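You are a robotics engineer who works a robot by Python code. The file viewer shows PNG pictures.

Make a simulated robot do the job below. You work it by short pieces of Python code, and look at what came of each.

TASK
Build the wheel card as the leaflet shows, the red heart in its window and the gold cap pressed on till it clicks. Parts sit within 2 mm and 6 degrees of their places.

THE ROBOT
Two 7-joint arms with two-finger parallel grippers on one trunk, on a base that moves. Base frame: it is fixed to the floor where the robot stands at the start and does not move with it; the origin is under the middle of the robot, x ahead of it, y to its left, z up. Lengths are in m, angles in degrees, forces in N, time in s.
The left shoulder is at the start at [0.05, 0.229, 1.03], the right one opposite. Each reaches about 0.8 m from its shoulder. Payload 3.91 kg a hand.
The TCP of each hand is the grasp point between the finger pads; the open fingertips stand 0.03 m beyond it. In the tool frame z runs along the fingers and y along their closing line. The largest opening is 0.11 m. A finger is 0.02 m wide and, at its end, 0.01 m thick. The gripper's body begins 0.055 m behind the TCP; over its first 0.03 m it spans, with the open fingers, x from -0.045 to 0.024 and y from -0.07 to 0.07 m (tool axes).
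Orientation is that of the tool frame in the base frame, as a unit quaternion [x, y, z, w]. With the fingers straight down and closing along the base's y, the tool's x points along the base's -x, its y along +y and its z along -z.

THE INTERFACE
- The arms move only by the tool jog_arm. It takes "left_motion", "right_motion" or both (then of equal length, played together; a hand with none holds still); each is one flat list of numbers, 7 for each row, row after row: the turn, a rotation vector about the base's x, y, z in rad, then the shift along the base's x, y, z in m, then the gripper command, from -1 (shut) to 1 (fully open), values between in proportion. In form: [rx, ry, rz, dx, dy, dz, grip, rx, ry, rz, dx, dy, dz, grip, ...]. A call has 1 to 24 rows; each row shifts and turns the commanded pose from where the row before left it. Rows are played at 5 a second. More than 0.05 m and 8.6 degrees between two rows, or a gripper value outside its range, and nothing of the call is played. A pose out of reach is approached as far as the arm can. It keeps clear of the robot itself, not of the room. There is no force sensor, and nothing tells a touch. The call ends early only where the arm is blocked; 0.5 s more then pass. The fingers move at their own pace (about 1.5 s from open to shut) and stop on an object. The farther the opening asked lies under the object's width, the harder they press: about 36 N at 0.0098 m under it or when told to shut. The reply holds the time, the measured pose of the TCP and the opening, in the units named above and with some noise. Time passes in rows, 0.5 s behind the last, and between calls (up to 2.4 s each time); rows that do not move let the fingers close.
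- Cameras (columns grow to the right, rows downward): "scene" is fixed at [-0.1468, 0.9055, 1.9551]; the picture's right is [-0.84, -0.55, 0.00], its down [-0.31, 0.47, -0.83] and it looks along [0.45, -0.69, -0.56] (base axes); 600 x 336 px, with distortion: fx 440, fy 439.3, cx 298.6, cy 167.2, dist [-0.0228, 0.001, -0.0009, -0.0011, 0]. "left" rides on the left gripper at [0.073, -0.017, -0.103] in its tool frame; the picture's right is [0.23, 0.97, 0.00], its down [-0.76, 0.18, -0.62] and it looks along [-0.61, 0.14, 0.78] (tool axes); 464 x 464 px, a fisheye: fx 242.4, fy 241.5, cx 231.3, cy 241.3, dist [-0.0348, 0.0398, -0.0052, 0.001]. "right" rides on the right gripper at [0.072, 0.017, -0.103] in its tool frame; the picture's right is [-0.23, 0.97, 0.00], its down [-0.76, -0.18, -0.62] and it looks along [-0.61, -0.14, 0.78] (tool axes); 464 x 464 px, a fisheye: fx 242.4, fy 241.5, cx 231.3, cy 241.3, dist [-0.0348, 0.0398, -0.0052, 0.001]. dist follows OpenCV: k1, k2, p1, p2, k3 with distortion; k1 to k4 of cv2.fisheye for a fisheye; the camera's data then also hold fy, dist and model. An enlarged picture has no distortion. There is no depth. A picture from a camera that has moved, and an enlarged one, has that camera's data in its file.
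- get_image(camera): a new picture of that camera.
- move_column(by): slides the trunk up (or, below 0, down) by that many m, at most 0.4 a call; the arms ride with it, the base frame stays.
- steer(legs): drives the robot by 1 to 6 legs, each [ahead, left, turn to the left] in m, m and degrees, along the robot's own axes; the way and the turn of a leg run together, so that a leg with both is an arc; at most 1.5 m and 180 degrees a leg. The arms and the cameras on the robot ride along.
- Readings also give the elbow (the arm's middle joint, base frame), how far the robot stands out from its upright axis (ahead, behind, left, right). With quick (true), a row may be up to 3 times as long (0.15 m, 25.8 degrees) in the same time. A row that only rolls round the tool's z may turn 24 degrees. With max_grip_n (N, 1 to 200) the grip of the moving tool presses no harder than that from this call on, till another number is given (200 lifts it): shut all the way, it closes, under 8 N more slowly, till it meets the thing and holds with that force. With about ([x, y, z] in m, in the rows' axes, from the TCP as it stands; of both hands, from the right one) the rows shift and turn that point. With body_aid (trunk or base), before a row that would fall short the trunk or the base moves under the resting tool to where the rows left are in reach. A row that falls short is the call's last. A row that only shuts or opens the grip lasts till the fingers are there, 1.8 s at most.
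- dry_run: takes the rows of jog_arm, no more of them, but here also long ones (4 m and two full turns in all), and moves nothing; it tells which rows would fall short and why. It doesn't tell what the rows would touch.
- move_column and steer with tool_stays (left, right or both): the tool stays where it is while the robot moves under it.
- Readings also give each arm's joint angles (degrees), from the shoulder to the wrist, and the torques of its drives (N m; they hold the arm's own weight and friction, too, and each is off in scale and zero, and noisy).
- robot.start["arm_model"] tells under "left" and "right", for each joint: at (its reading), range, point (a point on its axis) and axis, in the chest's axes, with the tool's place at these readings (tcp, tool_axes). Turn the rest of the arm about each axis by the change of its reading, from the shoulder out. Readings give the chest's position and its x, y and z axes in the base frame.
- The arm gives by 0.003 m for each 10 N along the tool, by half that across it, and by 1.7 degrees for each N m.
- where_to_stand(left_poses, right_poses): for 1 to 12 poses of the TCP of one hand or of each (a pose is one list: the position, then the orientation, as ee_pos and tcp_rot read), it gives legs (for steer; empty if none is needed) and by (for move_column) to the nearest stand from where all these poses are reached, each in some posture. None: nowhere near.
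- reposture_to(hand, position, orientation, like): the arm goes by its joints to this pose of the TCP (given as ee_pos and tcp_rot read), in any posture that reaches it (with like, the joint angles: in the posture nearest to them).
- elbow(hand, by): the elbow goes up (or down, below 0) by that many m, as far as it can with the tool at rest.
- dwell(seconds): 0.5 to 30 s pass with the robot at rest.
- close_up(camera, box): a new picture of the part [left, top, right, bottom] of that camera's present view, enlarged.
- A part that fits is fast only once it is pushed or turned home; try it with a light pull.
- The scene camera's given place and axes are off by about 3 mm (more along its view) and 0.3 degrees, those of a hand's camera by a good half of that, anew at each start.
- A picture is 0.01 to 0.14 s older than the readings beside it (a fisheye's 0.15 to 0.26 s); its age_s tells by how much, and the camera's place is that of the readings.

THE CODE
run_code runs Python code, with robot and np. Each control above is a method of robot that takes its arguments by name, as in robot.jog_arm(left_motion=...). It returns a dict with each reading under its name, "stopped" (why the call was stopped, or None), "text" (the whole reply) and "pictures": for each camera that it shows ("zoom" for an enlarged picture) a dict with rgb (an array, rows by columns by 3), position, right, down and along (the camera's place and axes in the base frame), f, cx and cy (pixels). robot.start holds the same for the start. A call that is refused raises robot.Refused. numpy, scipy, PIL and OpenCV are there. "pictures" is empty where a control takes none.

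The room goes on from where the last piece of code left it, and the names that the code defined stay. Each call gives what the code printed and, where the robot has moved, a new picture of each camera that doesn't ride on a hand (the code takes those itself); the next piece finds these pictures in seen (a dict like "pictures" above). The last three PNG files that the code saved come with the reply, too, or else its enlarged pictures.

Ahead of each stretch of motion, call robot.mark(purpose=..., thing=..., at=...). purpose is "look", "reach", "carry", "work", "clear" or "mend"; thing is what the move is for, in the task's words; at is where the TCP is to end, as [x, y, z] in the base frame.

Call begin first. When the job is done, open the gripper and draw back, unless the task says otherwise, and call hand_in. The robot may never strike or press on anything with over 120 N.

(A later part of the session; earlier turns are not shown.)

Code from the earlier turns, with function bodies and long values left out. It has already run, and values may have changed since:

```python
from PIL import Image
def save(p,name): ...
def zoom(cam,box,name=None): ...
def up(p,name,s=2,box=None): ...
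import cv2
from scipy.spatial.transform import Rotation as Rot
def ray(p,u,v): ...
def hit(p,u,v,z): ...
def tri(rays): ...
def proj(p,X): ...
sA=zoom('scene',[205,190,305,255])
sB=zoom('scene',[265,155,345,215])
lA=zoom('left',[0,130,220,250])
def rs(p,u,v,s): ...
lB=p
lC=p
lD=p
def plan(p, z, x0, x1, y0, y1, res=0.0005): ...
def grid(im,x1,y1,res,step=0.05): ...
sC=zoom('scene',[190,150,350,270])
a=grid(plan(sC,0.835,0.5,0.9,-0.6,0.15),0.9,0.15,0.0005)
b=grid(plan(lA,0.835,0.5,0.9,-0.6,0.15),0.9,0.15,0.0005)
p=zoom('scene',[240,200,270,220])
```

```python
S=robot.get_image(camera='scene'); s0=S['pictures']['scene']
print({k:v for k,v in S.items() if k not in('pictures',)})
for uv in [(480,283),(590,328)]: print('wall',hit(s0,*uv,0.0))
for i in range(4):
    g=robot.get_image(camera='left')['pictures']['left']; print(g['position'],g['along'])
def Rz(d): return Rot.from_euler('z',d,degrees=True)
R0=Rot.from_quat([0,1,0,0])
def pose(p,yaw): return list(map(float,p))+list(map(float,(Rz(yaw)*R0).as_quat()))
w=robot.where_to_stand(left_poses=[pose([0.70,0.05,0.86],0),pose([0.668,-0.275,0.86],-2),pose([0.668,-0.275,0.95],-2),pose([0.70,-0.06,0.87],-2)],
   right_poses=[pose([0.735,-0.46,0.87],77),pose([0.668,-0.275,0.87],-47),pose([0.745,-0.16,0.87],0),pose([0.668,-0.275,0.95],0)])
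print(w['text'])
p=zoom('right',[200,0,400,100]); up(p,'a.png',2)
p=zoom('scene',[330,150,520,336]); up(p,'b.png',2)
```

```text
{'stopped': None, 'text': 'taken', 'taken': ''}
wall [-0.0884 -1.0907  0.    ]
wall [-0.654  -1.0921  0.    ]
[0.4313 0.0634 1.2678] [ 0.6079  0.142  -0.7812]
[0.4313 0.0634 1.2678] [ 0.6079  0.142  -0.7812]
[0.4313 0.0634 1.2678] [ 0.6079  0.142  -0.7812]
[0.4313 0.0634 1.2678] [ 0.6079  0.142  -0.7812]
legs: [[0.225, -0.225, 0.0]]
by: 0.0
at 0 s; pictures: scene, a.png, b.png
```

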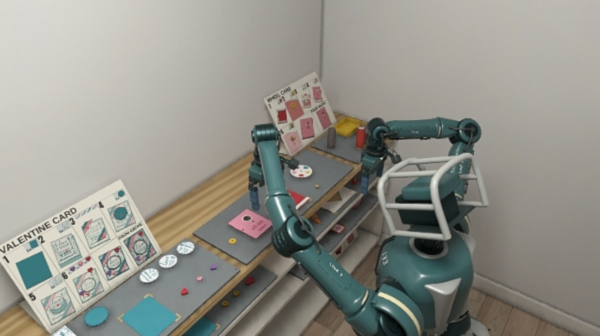

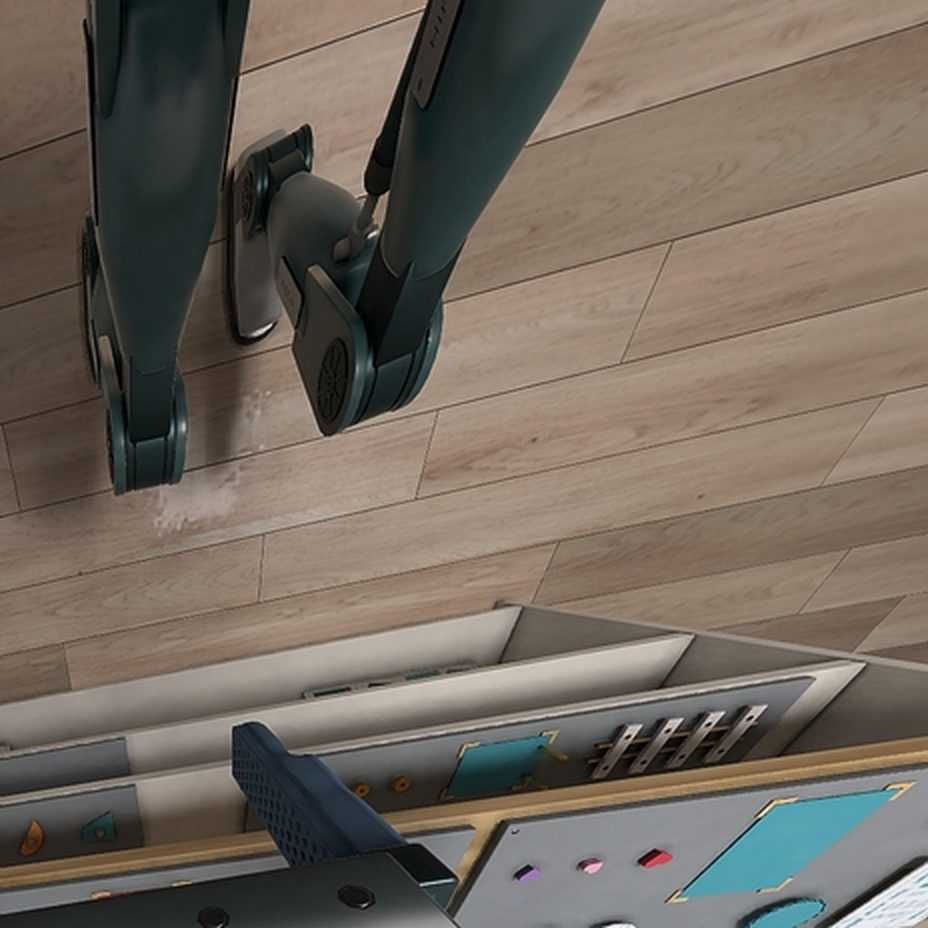

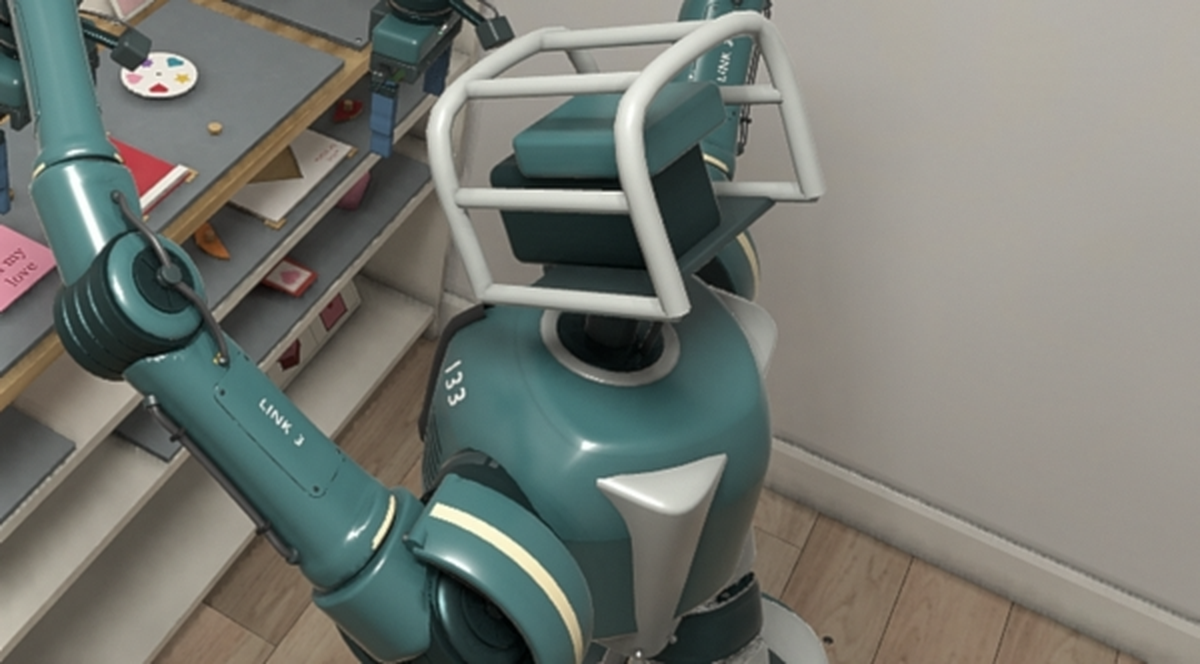

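```python
robot.mark(purpose='reach',thing='yellow washer',at=[0.70,0.05,0.865])
r=robot.steer(legs=[[0.225,-0.225,0.0]])
print(r['text'])
st=r
L1=robot.get_image(camera='left')['pictures']['left']; R1=robot.get_image(camera='right')['pictures']['right']
up(L1,'a.png',2);up(R1,'b.png',2)
```

```text
time: 2.8
left_ee_pos: [0.7281, -0.1449, 1.1642]
left_tcp_rot: [0.0, 1.0, 0.0, 0.0]
left_opening: 0.1101
left_joint angles: [127.6, 7.7, -95.0, 46.5, -61.6, 115.2, -136.4]
left_joint torques: [12.98, 0.63, 2.96, -1.97, 0.22, 0.05, 0.17]
left_elbow: [0.5221, 0.0236, 1.219]
right_ee_pos: [0.5402, -0.4968, 1.0752]
right_tcp_rot: [0.0, 1.0, -0.001, -0.001]
right_opening: 0.11
right_joint angles: [-5.9, 128.9, 36.4, 115.9, -43.3, 93.7, -137.5]
right_joint torques: [6.28, 5.95, 4.05, -3.98, 0.0, -0.03, 0.0]
right_elbow: [0.3136, -0.6896, 1.2321]
trunk travel left (down, up): [-0.25, 0.253]
robot x, y, heading: [0.2255, -0.2276, 0.0]
stands out: [0.551, 0.295, 0.316, 0.537]
chest position: [0.2256, -0.2248, 1.0299]
chest axes: [[1.0, 0.0, 0.0], [0.0, 1.0, 0.0001], [0.0, -0.0001, 1.0]]
at 3 s; pictures: scene, a.png, b.png
```

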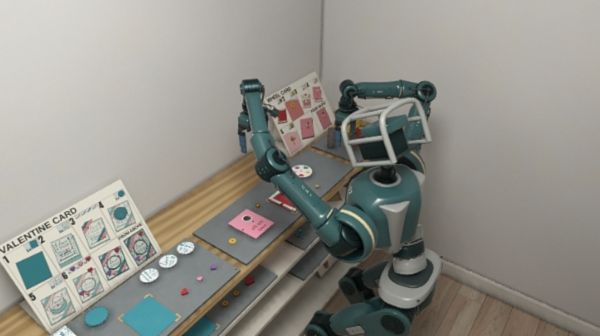

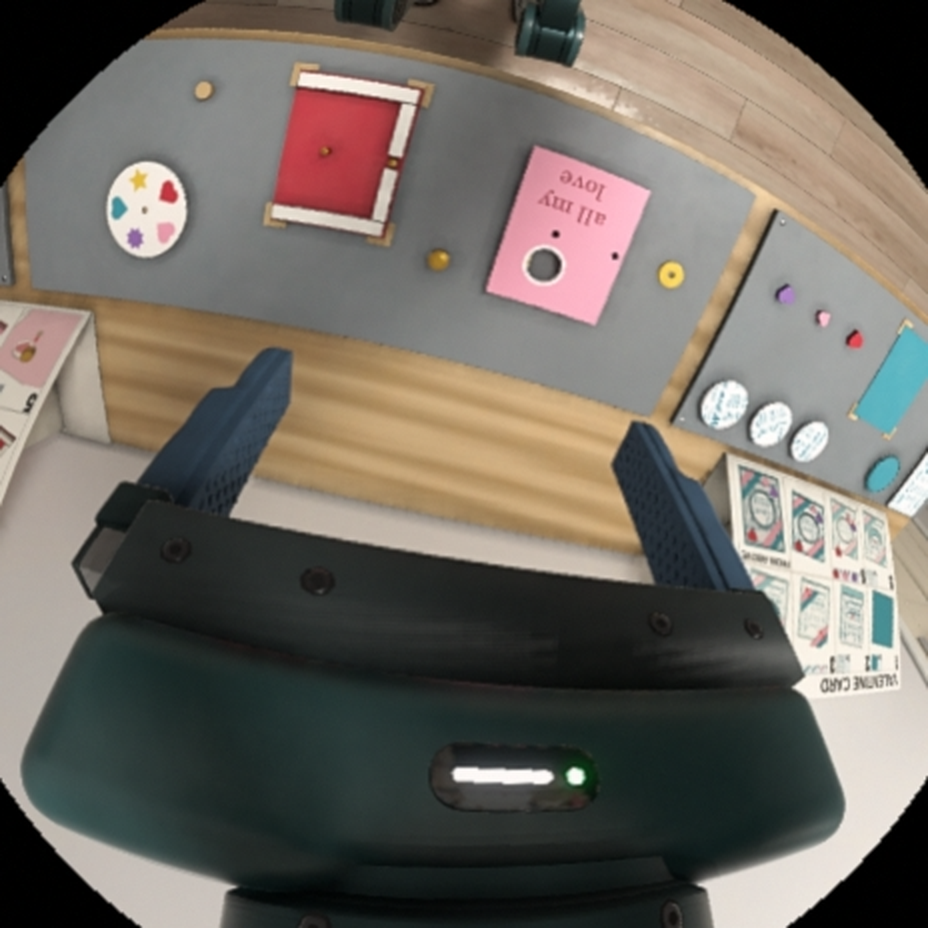

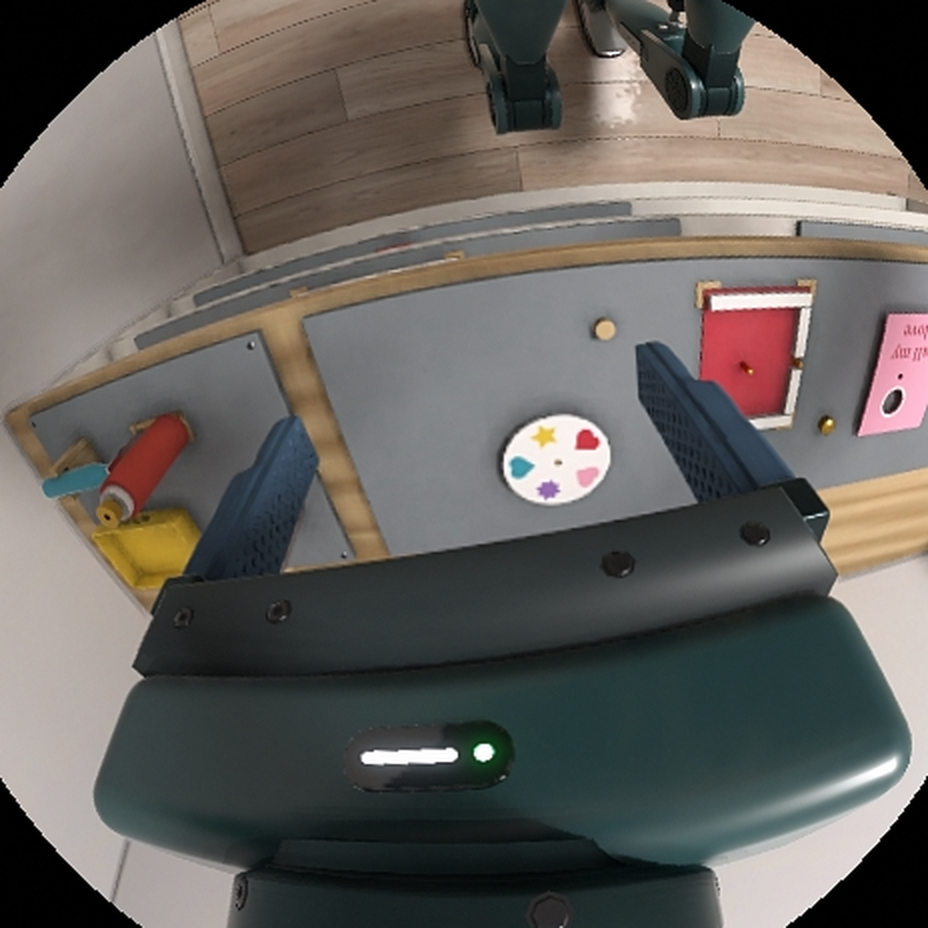

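```python
def zat(cam,X,half=38,full=None):
    if full is None: full=robot.get_image(camera=cam)['pictures'][cam]
    u,v=proj(full,X); H,W=full['rgb'].shape[:2]
    hv=half if cam!='scene' else half*0.56
    box=[int(round(max(0,u-half))),int(round(max(0,v-hv))),int(round(min(W,u+half))),int(round(min(H,v+hv)))]
    return zoom(cam,box)
def mont(ps,name,s=2,cols=None):
    ims=[Image.fromarray(p['rgb'] if isinstance(p,dict) else p) for p in ps]
    ims=[i.resize((int(i.width*s),int(i.height*s)),Image.LANCZOS) for i in ims]
    cols=cols or len(ims); w=max(i.width for i in ims);h=max(i.height for i in ims)
    M=Image.new('RGB',(w*cols,h*((len(ims)+cols-1)//cols)))
    for k,i in enumerate(ims): M.paste(i,((k%cols)*w,(k//cols)*h))
    M.save(name)
V={}
pts=dict(base=[0.668,-0.262,0.84],cover=[0.70,-0.06,0.845],wheel=[0.735,-0.46,0.845],washer=[0.70,0.05,0.837],cap=[0.745,-0.16,0.84])
for k,X in pts.items():
    V['L1',k]=zat('left',X,45 if k in('base','cover') else 30,L1)
    if k not in('washer',): V['R1',k]=zat('right',X,40 if k in('base','cover') else 30,R1)
    V['S',k]=zat('scene',X,40,s0)
for k in V: print(k,round(V[k]['f']),V[k]['rgb'].shape)
mont([V['L1','base'],V['R1','base']],'a.png')
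mont([V['L1','cover'],V['R1','cover']],'b.png')
mont([V['L1','wheel'],V['R1','wheel']],'c.png')
```

```text
('L1', 'base') 609 (464, 464, 3)
('R1', 'base') 792 (464, 464, 3)
('S', 'base') 3234 (332, 600, 3)
('L1', 'cover') 816 (464, 464, 3)
('R1', 'cover') 780 (464, 464, 3)
('S', 'cover') 3228 (332, 600, 3)
('L1', 'wheel') 732 (464, 464, 3)
('R1', 'wheel') 1731 (464, 464, 3)
('S', 'wheel') 3240 (332, 600, 3)
('L1', 'washer') 1202 (464, 464, 3)
('S', 'washer') 3223 (332, 600, 3)
('L1', 'cap') 1414 (464, 464, 3)
('R1', 'cap') 898 (464, 464, 3)
('S', 'cap') 3297 (332, 600, 3)
at 3 s; pictures: a.png, b.png, c.png
```

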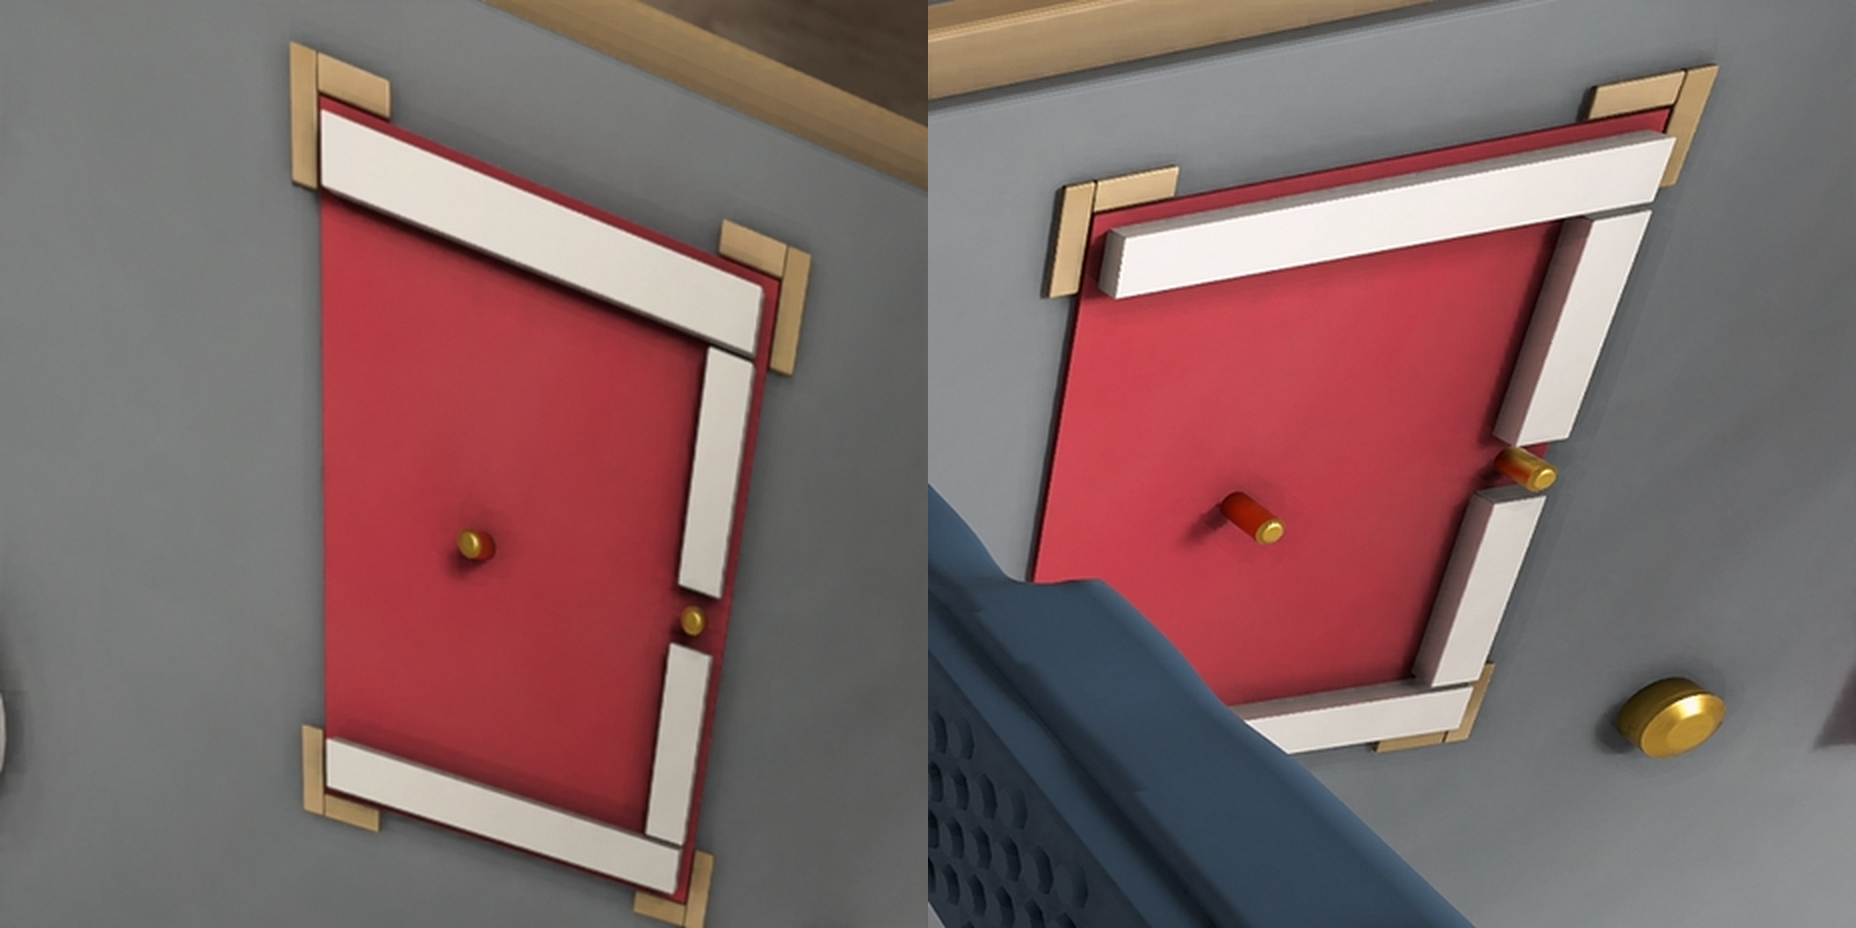

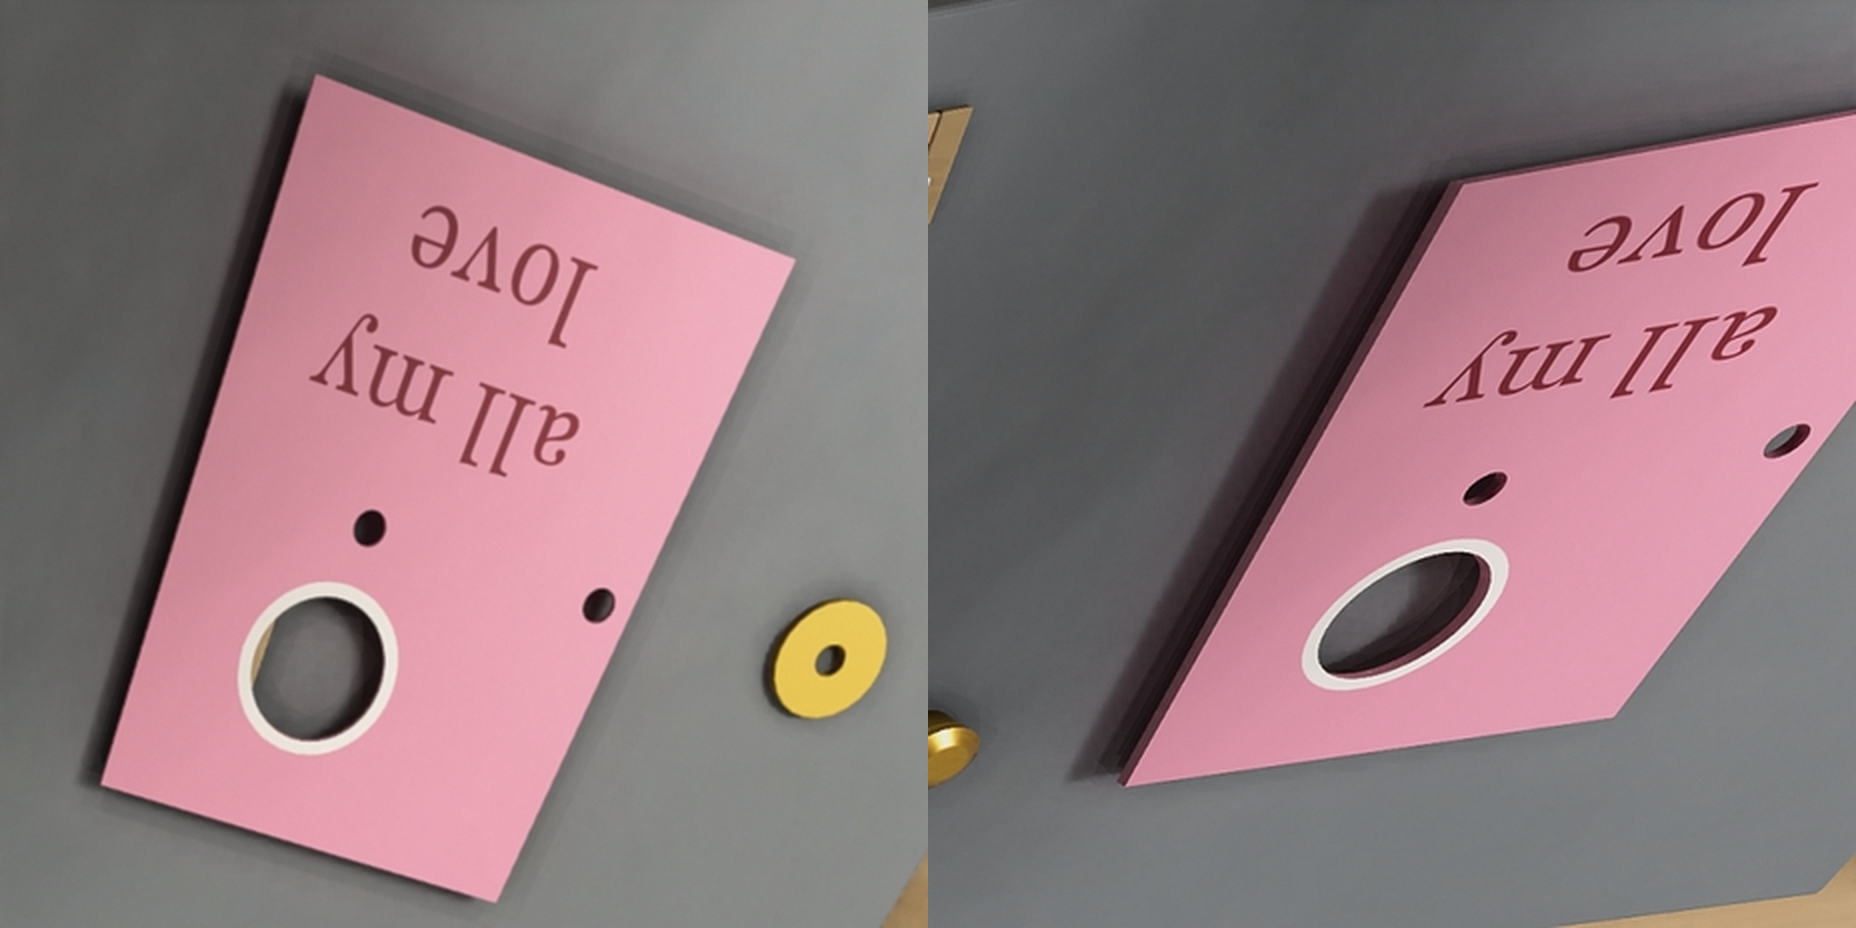

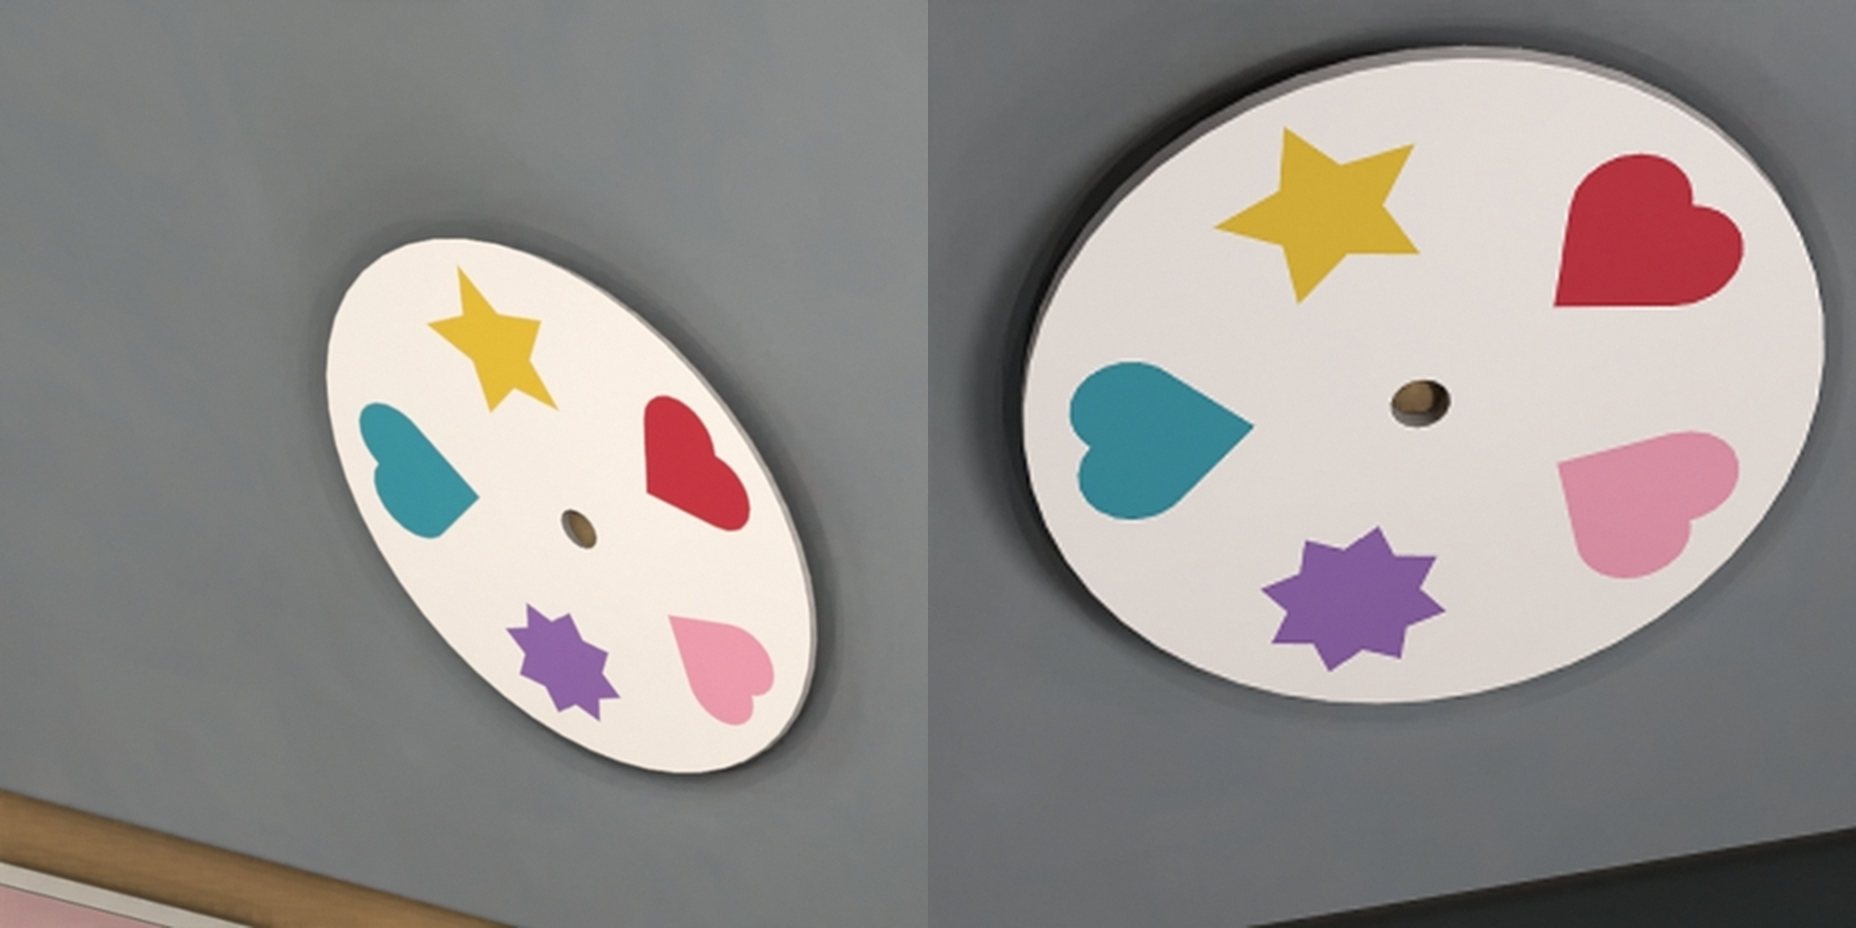

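```python
mont([V['L1','cap'],V['R1','cap']],'a.png')
mont([V['L1','washer'],V['S','washer']],'b.png')
mont([V['S','cap'],V['S','base']],'c.png',1.6)
```

```text
at 3 s; pictures: a.png, c.png
```

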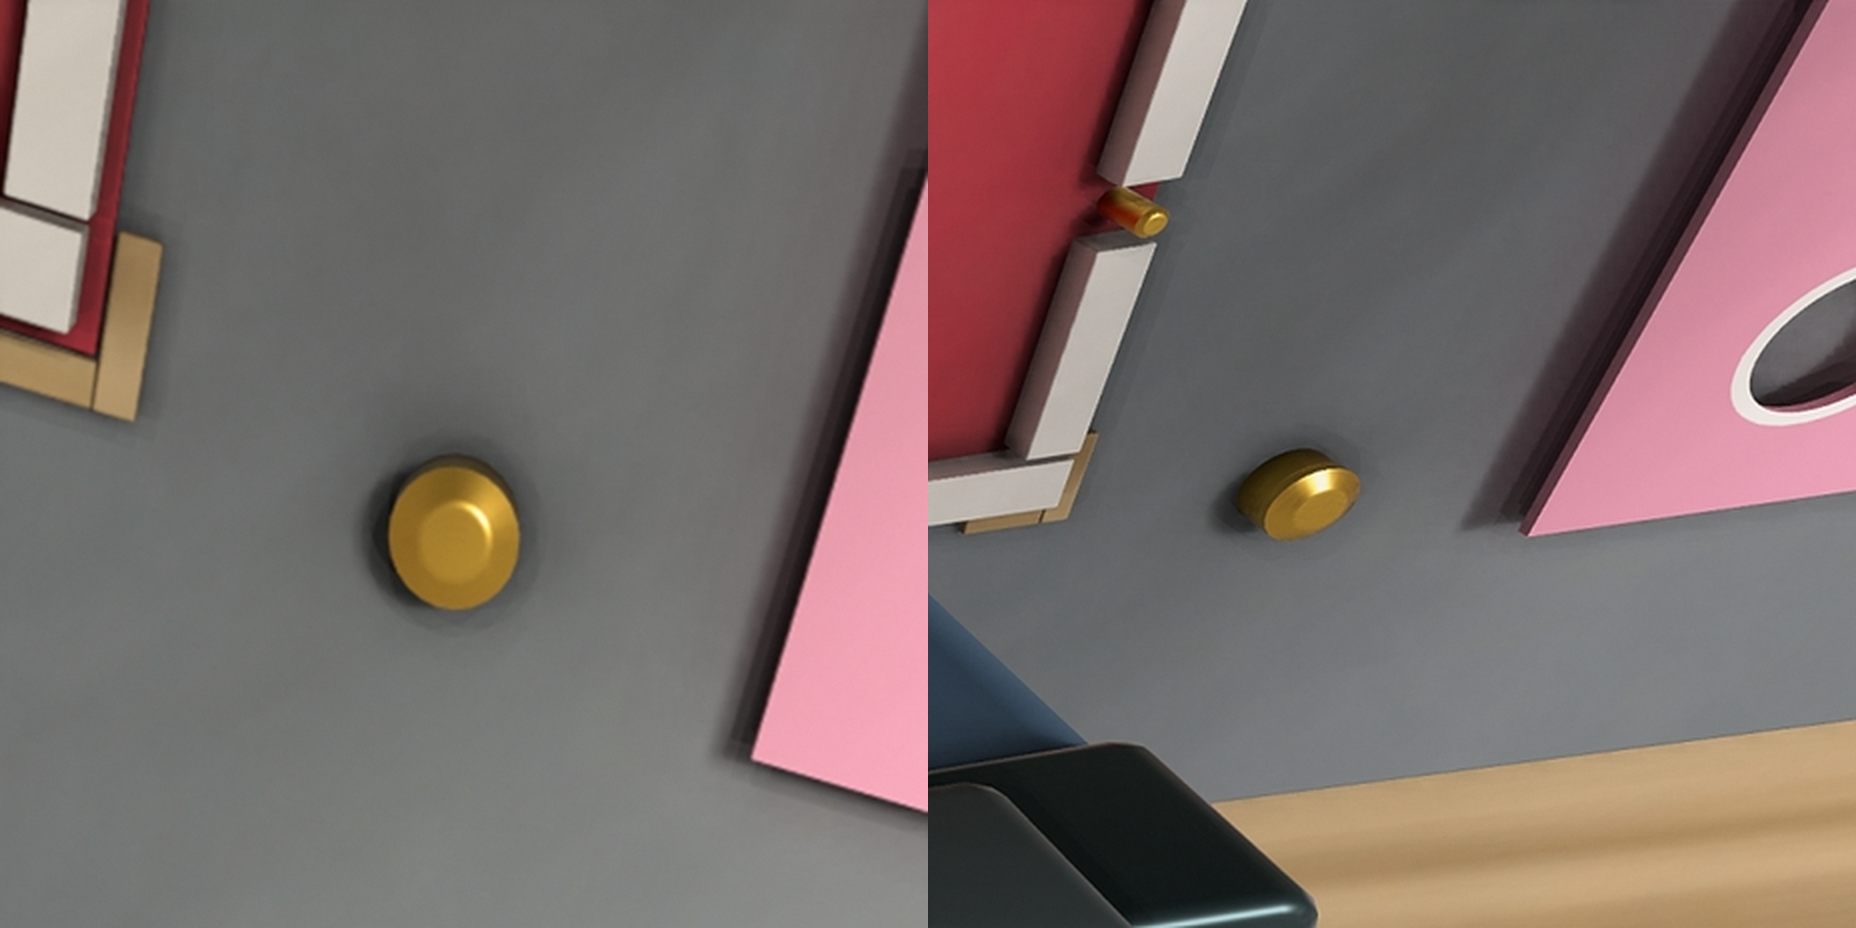

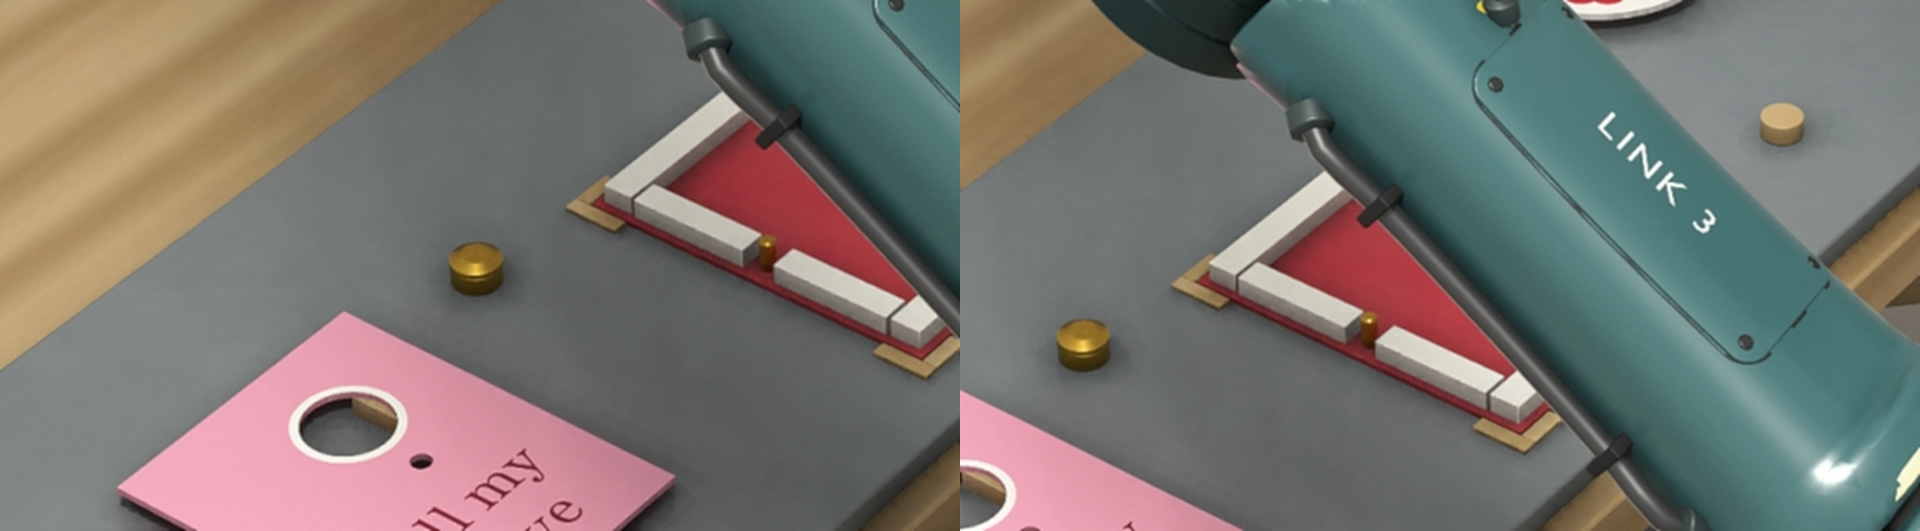

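```python
from scipy.optimize import least_squares
OBS=[]  # (viewname, cam, pic, ptname, u, v)
def add(view,cam,p,s,d,ox=0,oy=0):
    for k,(u,v) in d.items(): OBS.append((view,cam,p,k,(u-ox+.5)/s-.5,(v-oy+.5)/s-.5))
add('L1','left',V['L1','base'],2,dict(pin1=(470,545),pin2=(692,621),jNR=(290,41),jNL=(810,254),n1=(322,110),n2=(762,287),n3=(754,356),n4=(321,185),a1=(709,346),a2=(753,364),a3=(720,598),a4=(679,585),b1=(669,643),b2=(711,656),b3=(683,845),b4=(646,831),f1=(327,738),f2=(327,787),f3=(674,893),f4=(680,849),cNL=(779,280),cNR=(320,95),cFL=(686,903)))
add('R1','right',V['R1','base'],2,dict(pin1=(1271,532),pin2=(1545,479),jNR=(1064,187),jNL=(1718,65),n1=(1127,237),n2=(1675,138),n3=(1652,201),n4=(1116,298),a1=(1591,220),a2=(1651,210),a3=(1569,438),a4=(1517,446),b1=(1493,503),b2=(1546,495),b3=(1481,679),b4=(1431,685),f3=(1457,729),f4=(1472,687),cNL=(1667,109),cNR=(1094,212)),928)
add('L0','left',lB,2.5,dict(pin1=(534,675),pin2=(860,741),jNR=(186,173),jNL=(909,366),n1=(227,255),n2=(839,415),n3=(849,478),n4=(249,322),a1=(791,472),a2=(852,486),a3=(892,714),a4=(835,700),b1=(847,759),b2=(905,770),b3=(936,964),b4=(885,953),f1=(429,857),f2=(445,903),f3=(941,1014),f4=(935,968),cNL=(876,392),cNR=(237,222),cFL=(978,1014)))
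add('L1','left',V['L1','cover'],2,dict(vNR=(316,74),vNL=(796,260),vFL=(496,903),vFR=(101,784),h1=(370,528),h2=(599,605),wash=(830,660)))
add('R1','right',V['R1','cover'],2,dict(vNR=(1463,184),vFR=(1127,786),vFL=(1614,717),h1=(1485,488),h2=(1787,441)),928)
add('L0','left',lC,2.5,dict(vNR=(192,261),vNL=(770,408),vFL=(690,961),h2=(688,699),wash=(982,736)))
add('S','scene',sA,2.5,dict(vFR=(645,239),vFL=(404,429),vNL=(763,617),h1=(727,399),h2=(596,505),wash=(463,646)))
add('L1','left',V['L1','wheel'],2,dict(wh=(579,529),wred=(647,493),wteal=(480,497),wpink=(668,615),sa=(458,264),sb=(427,324),sc=(557,410)))
add('R1','right',V['R1','wheel'],2,dict(wh=(1421,403),wred=(1554,307),wteal=(1254,426),wpink=(1557,463),sa=(1285,126),sb=(1213,228),sc=(1420,253)),928)
add('L0','left',lD,2.5,dict(wh=(471,618),wred=(550,582),wteal=(335,588),wpink=(609,704),sa=(251,365),sb=(227,421),sc=(415,502)))
add('S','scene',sB,2.5,dict(wh=(697,220),wred=(696,256),wteal=(735,193),wpink=(636,232)))
add('L1','left',V['L1','cap'],2,dict(cap=(454,541)));add('R1','right',V['R1','cap'],2,dict(cap=(1312,508)),928);add('S','scene',V['S','cap'],1.6,dict(cap=(476,257)))
def axes(p): return np.array([p['right'],p['down'],p['along']]).T
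def corr(p,c,w=None):
    A=axes(p); U,_,Vt=np.linalg.svd(A);A=U@Vt
    pos=np.array(p['position'])+A@c[:3]; A=A@Rot.from_rotvec(c[3:6]).as_matrix()
    if w is not None: pos=pos+w[:3]; A=Rot.from_rotvec(w[3:]).as_matrix()@A
    q=dict(p);q.update(position=pos,right=A[:,0],down=A[:,1],along=A[:,2]);return q
LEVEL=[['n1','n2','n3','n4','a1','a2','a3','a4','b1','b2','b3','b4','f1','f2','f3','f4'],['vNR','vNL','vFL','vFR','h1','h2'],['wh','wred','wteal','wpink','sa','sb','sc'],['cNL','cNR','cFL']]
def bundle(verbose=True,sp=0.0005,sr=0.0012):
    global CAL,P,VW
    names=sorted({o[3] for o in OBS}); views=sorted({o[0] for o in OBS if o[1]!='scene'}); cams=['left','right','scene']
    X0=[]
    for n in names:
        rr=[ray(o[2],o[4],o[5]) for o in OBS if o[3]==n]
        X0.append(tri(rr)[0] if len({o[0] for o in OBS if o[3]==n})>1 else rr[0][0]+rr[0][1]*(0.84-rr[0][0][2])/rr[0][1][2])
    x0=np.r_[np.zeros(18+6*len(views)),np.ravel(X0)]
    groups={}
    for o in OBS: groups.setdefault((o[0],o[1],id(o[2])),[]).append(o)
    def unpack(x): return dict(zip(cams,x[:18].reshape(3,6))),dict(zip(views,x[18:18+6*len(views)].reshape(-1,6))),dict(zip(names,x[18+6*len(views):].reshape(-1,3)))
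    def f(x,det=False):
        C,W,Pp=unpack(x);res=[];D=[]
        for (v,c,_),os in groups.items():
            q=corr(os[0][2],C[c],W.get(v))
            e=proj(q,np.array([Pp[o[3]] for o in os]))-np.array([o[4:6] for o in os])
            res.append(e.ravel()/0.6); D+= [(v,o[3],ee) for o,ee in zip(os,e)]
        if det: return D
        for c in cams: res.append(C[c]/(np.r_[[.0012]*3,[.0025]*3] if c!='scene' else np.r_[.003,.003,.006,[.005]*3]))
        for v in views: res.append(W[v]/np.r_[[sp]*3,[sr]*3])
        for g in LEVEL:
            z=np.array([Pp[n][2] for n in g if n in Pp]); 
            if len(z): res.append((z-z.mean())/0.0001)
        return np.concatenate(res)
    s=least_squares(f,x0,loss='soft_l1',x_scale=0.001)
    CAL,VW,P=unpack(s.x)
    if verbose:
        print('cost',s.cost,len(s.fun))
        for c in cams: print(c,CAL[c][:3]*1000,np.degrees(CAL[c][3:]))
        for v in views: print(v,VW[v][:3]*1000,np.degrees(VW[v][3:]))
        print('bad',[(v,n,e.round(1)) for v,n,e in f(s.x,True) if np.abs(e).max()>1.2])
bundle()
for k in P: print(k,P[k])
d=lambda a,b:round(np.linalg.norm(P[a]-P[b])*1000,2)
print('cover',d('vNR','vNL'),d('vFR','vFL'),d('vNR','vFR'),d('vNL','vFL'),d('h1','h2'),'pins',np.linalg.norm((P['pin1']-P['pin2'])[:2]),'card',d('cNL','cNR'),d('cNL','cFL'))
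```

```text
cost 39.81836769268692 302
left [-0.1808 -0.4011  0.0031] [0.1213 0.1484 0.1596]
right [ 0.1771  0.3733 -0.1195] [0.1579 0.0245 0.1453]
scene [-0.4408  0.7431 -0.9453] [-0.0241 -0.0808  0.0548]
L0 [-0.1591 -0.1236 -0.1969] [ 0.0388  0.1511 -0.0155]
L1 [0.1117 0.0788 0.1475] [-0.0057 -0.0393  0.0108]
R1 [0.0417 0.0216 0.055 ] [ 0.0256  0.0203 -0.0153]
bad [('L0', 'pin2', array([-0.3,  1.4]))]
a1 [ 0.6146 -0.2195  0.8395]
a2 [ 0.6151 -0.2086  0.8396]
a3 [ 0.662  -0.2105  0.8396]
a4 [ 0.6614 -0.2213  0.8396]
b1 [ 0.6746 -0.2224  0.8396]
b2 [ 0.675  -0.2112  0.8395]
b3 [ 0.7218 -0.2133  0.8396]
b4 [ 0.7209 -0.2244  0.8396]
cFL [ 0.7387 -0.2119  0.8316]
cNL [ 0.5986 -0.2054  0.8315]
cNR [ 0.5933 -0.3131  0.8316]
cap [ 0.7488 -0.1602  0.8392]
f1 [ 0.7187 -0.3158  0.8396]
f2 [ 0.7307 -0.3165  0.8395]
f3 [ 0.7353 -0.2151  0.8396]
f4 [ 0.7234 -0.2145  0.8395]
h1 [ 0.6987 -0.0674  0.8405]
h2 [ 0.7016 -0.0092  0.8406]
jNL [ 0.5924 -0.1984  0.8314]
jNR [ 0.5867 -0.3194  0.8311]
n1 [ 0.5967 -0.31    0.8396]
n2 [ 0.6017 -0.2084  0.8395]
n3 [ 0.6135 -0.2088  0.8395]
n4 [ 0.6085 -0.3108  0.8396]
pin1 [ 0.6657 -0.2744  0.8474]
pin2 [ 0.6683 -0.2163  0.8438]
sa [ 0.6868 -0.4646  0.8403]
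sb [ 0.6987 -0.4746  0.8403]
sc [ 0.7076 -0.4516  0.8403]
vFL [ 0.7721 -0.0045  0.8405]
vFR [ 0.7667 -0.1126  0.8406]
vNL [0.632  0.0022 0.8405]
vNR [ 0.6269 -0.106   0.8405]
wash [0.7007 0.0531 0.8343]
wh [ 0.7295 -0.4537  0.8403]
wpink [ 0.7425 -0.4384  0.8403]
wred [ 0.719  -0.4368  0.8403]
wteal [ 0.7283 -0.4739  0.8403]
cover 108.33 108.26 139.97 140.26 58.21 pins 0.05824196364545841 card 107.86 140.28
at 3 s; pictures: none, as the robot has not moved
```

```python
def cal(p,cam,view=None): return corr(p,CAL[cam],VW.get(view) if view else None)
def patch(p,X,h=0.02,res=0.0001,circ=()):
    im=plan(p,X[2],X[0]-h,X[0]+h,X[1]-h,X[1]+h,res).copy(); c=h/res
    for r in circ:
        for a in np.arange(0,360,15):
            cv2.circle(im,(int(round((c+r/res*np.cos(np.radians(a)))*16)),int(round((c+r/res*np.sin(np.radians(a)))*16))),12,(0,255,0),-1,cv2.LINE_AA,4)
    return im
Zp1=zat('right',P['pin1'],12,R1);Zl1=zat('left',P['pin1'],12,L1);Zw=zat('left',P['wash'],12,L1);Zh=zat('left',P['h1'],12,L1)
print(Zp1['f'],Zl1['f'],Zw['f'])
ims=[patch(cal(Zp1,'right','R1'),P['pin1'],circ=[.003]),patch(cal(Zl1,'left','L1'),P['pin1'],circ=[.003]),patch(cal(Zw,'left','L1'),P['wash'],circ=[.0035,.013]),
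patch(cal(Zh,'left','L1'),P['h1'],circ=[.0035]),patch(cal(V['R1','wheel'],'right','R1'),P['wh'],circ=[.0035]),patch(cal(V['L1','cap'],'left','L1'),P['cap'],circ=[.009]),
patch(cal(V['R1','wheel'],'right','R1'),P['wh'],0.06,0.0003,circ=[.048]),patch(cal(V['L1','cover'],'left','L1'),P['h1'],0.08,0.0004,circ=[.048])]
mont(ims,'a.png',1.2,4)
f1=zoom('left',[105,160,165,220]);f2=zoom('left',[295,200,355,260])
mont([f1,f2],'b.png')
```

```text
1731.0 1731.0 1731.0
at 3 s; pictures: a.png, b.png
```

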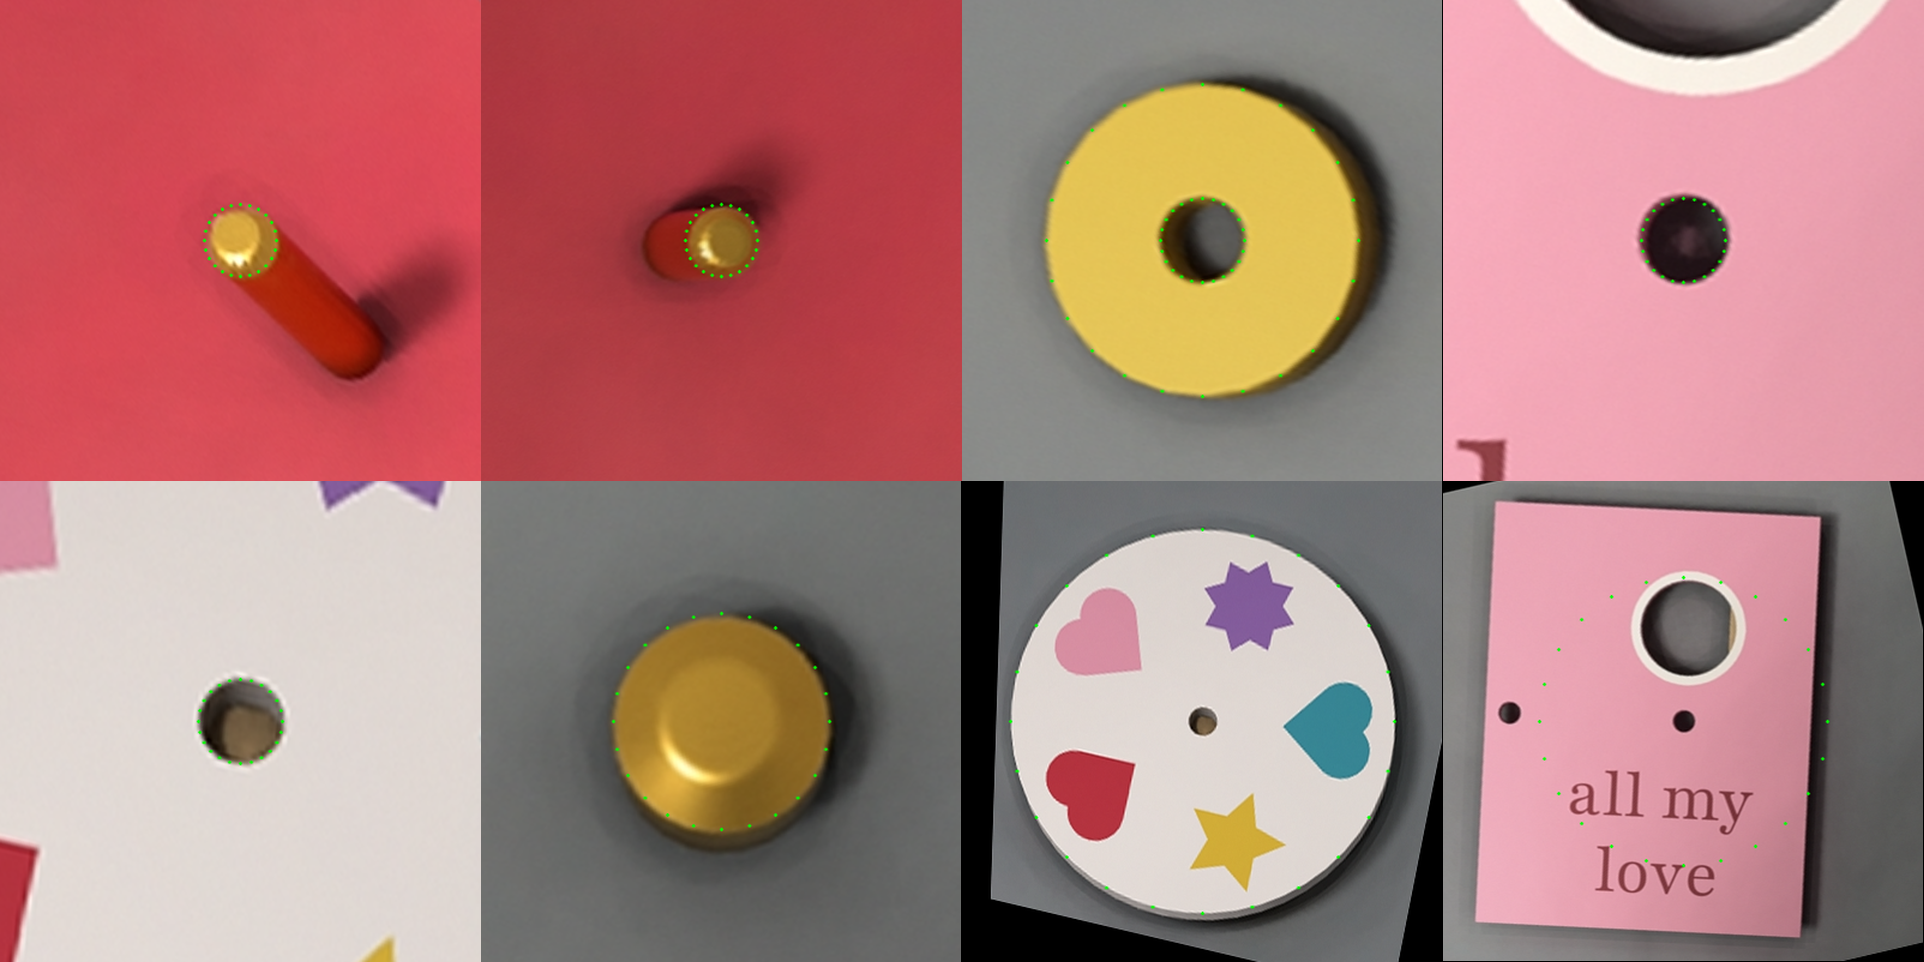

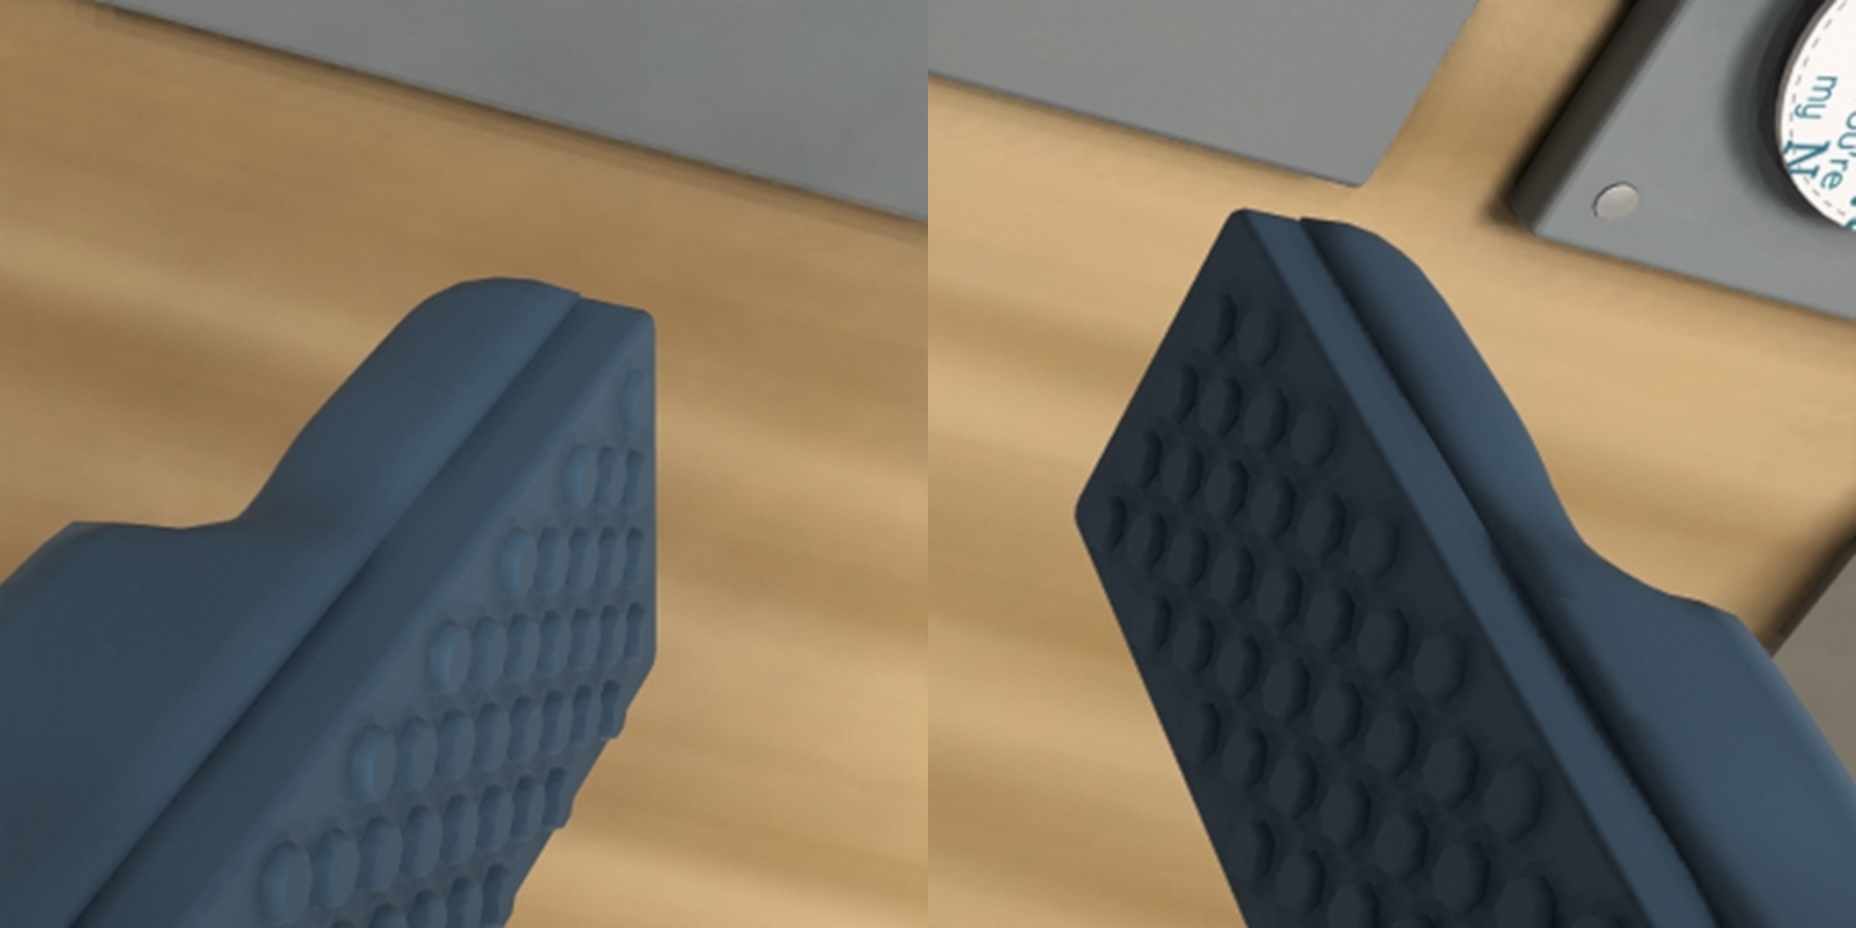

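```python
def tcp(s,h): return np.array(s[h+'_ee_pos']),Rot.from_quat(s[h+'_tcp_rot'])
p0,Rl=tcp(st,'left')
print('cam in tool',Rl.inv().apply(L1['position']-p0),Rl.inv().apply(axes(L1).T))
def totool(p,u,v,s,h,stt,ox=0,c=True):
    pp,RR=tcp(stt,h); o,dd=ray(cal(p,h) if c else p,(u-ox+.5)/s-.5,(v+.5)/s-.5)
    return RR.inv().apply(o-pp),RR.inv().apply(dd)
for c in (False,True):
  for p,u,v,ox,y in [(f1,656,314,0,-.055),(f1,657,662,0,-.055),(f2,1239,207,928,.055),(f2,1074,515,928,.055)]:
    o,dd=totool(p,u,v,2,'left',st,ox,c); print(c,o+dd*(y-o[1])/dd[1], o+dd*(0.03-o[2])/dd[2])
g1=zoom('right',[115,195,175,255]);g2=zoom('right',[300,160,360,220])
mont([g1,g2],'b.png')
```

```text
cam in tool [ 0.072  -0.0175 -0.1023] [[ 0.2274  0.9738 -0.0018]
 [-0.7617  0.1767 -0.6233]
 [-0.6067  0.1431  0.782 ]]
False [ 0.0084 -0.055   0.0289] [ 0.0078 -0.0553  0.03  ]
False [-0.0108 -0.055   0.029 ] [-0.0114 -0.0553  0.03  ]
False [0.0088 0.055  0.0286] [0.0081 0.0558 0.03  ]
False [-0.0105  0.055   0.0286] [-0.0114  0.0558  0.03  ]
True [ 0.0088 -0.055   0.0299] [ 0.0088 -0.055   0.03  ]
True [-0.0104 -0.055   0.03  ] [-0.0103 -0.055   0.03  ]
True [0.0095 0.055  0.0285] [0.0088 0.0558 0.03  ]
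True [-0.0098  0.055   0.0286] [-0.0106  0.0558  0.03  ]
at 3 s; pictures: b.png
```

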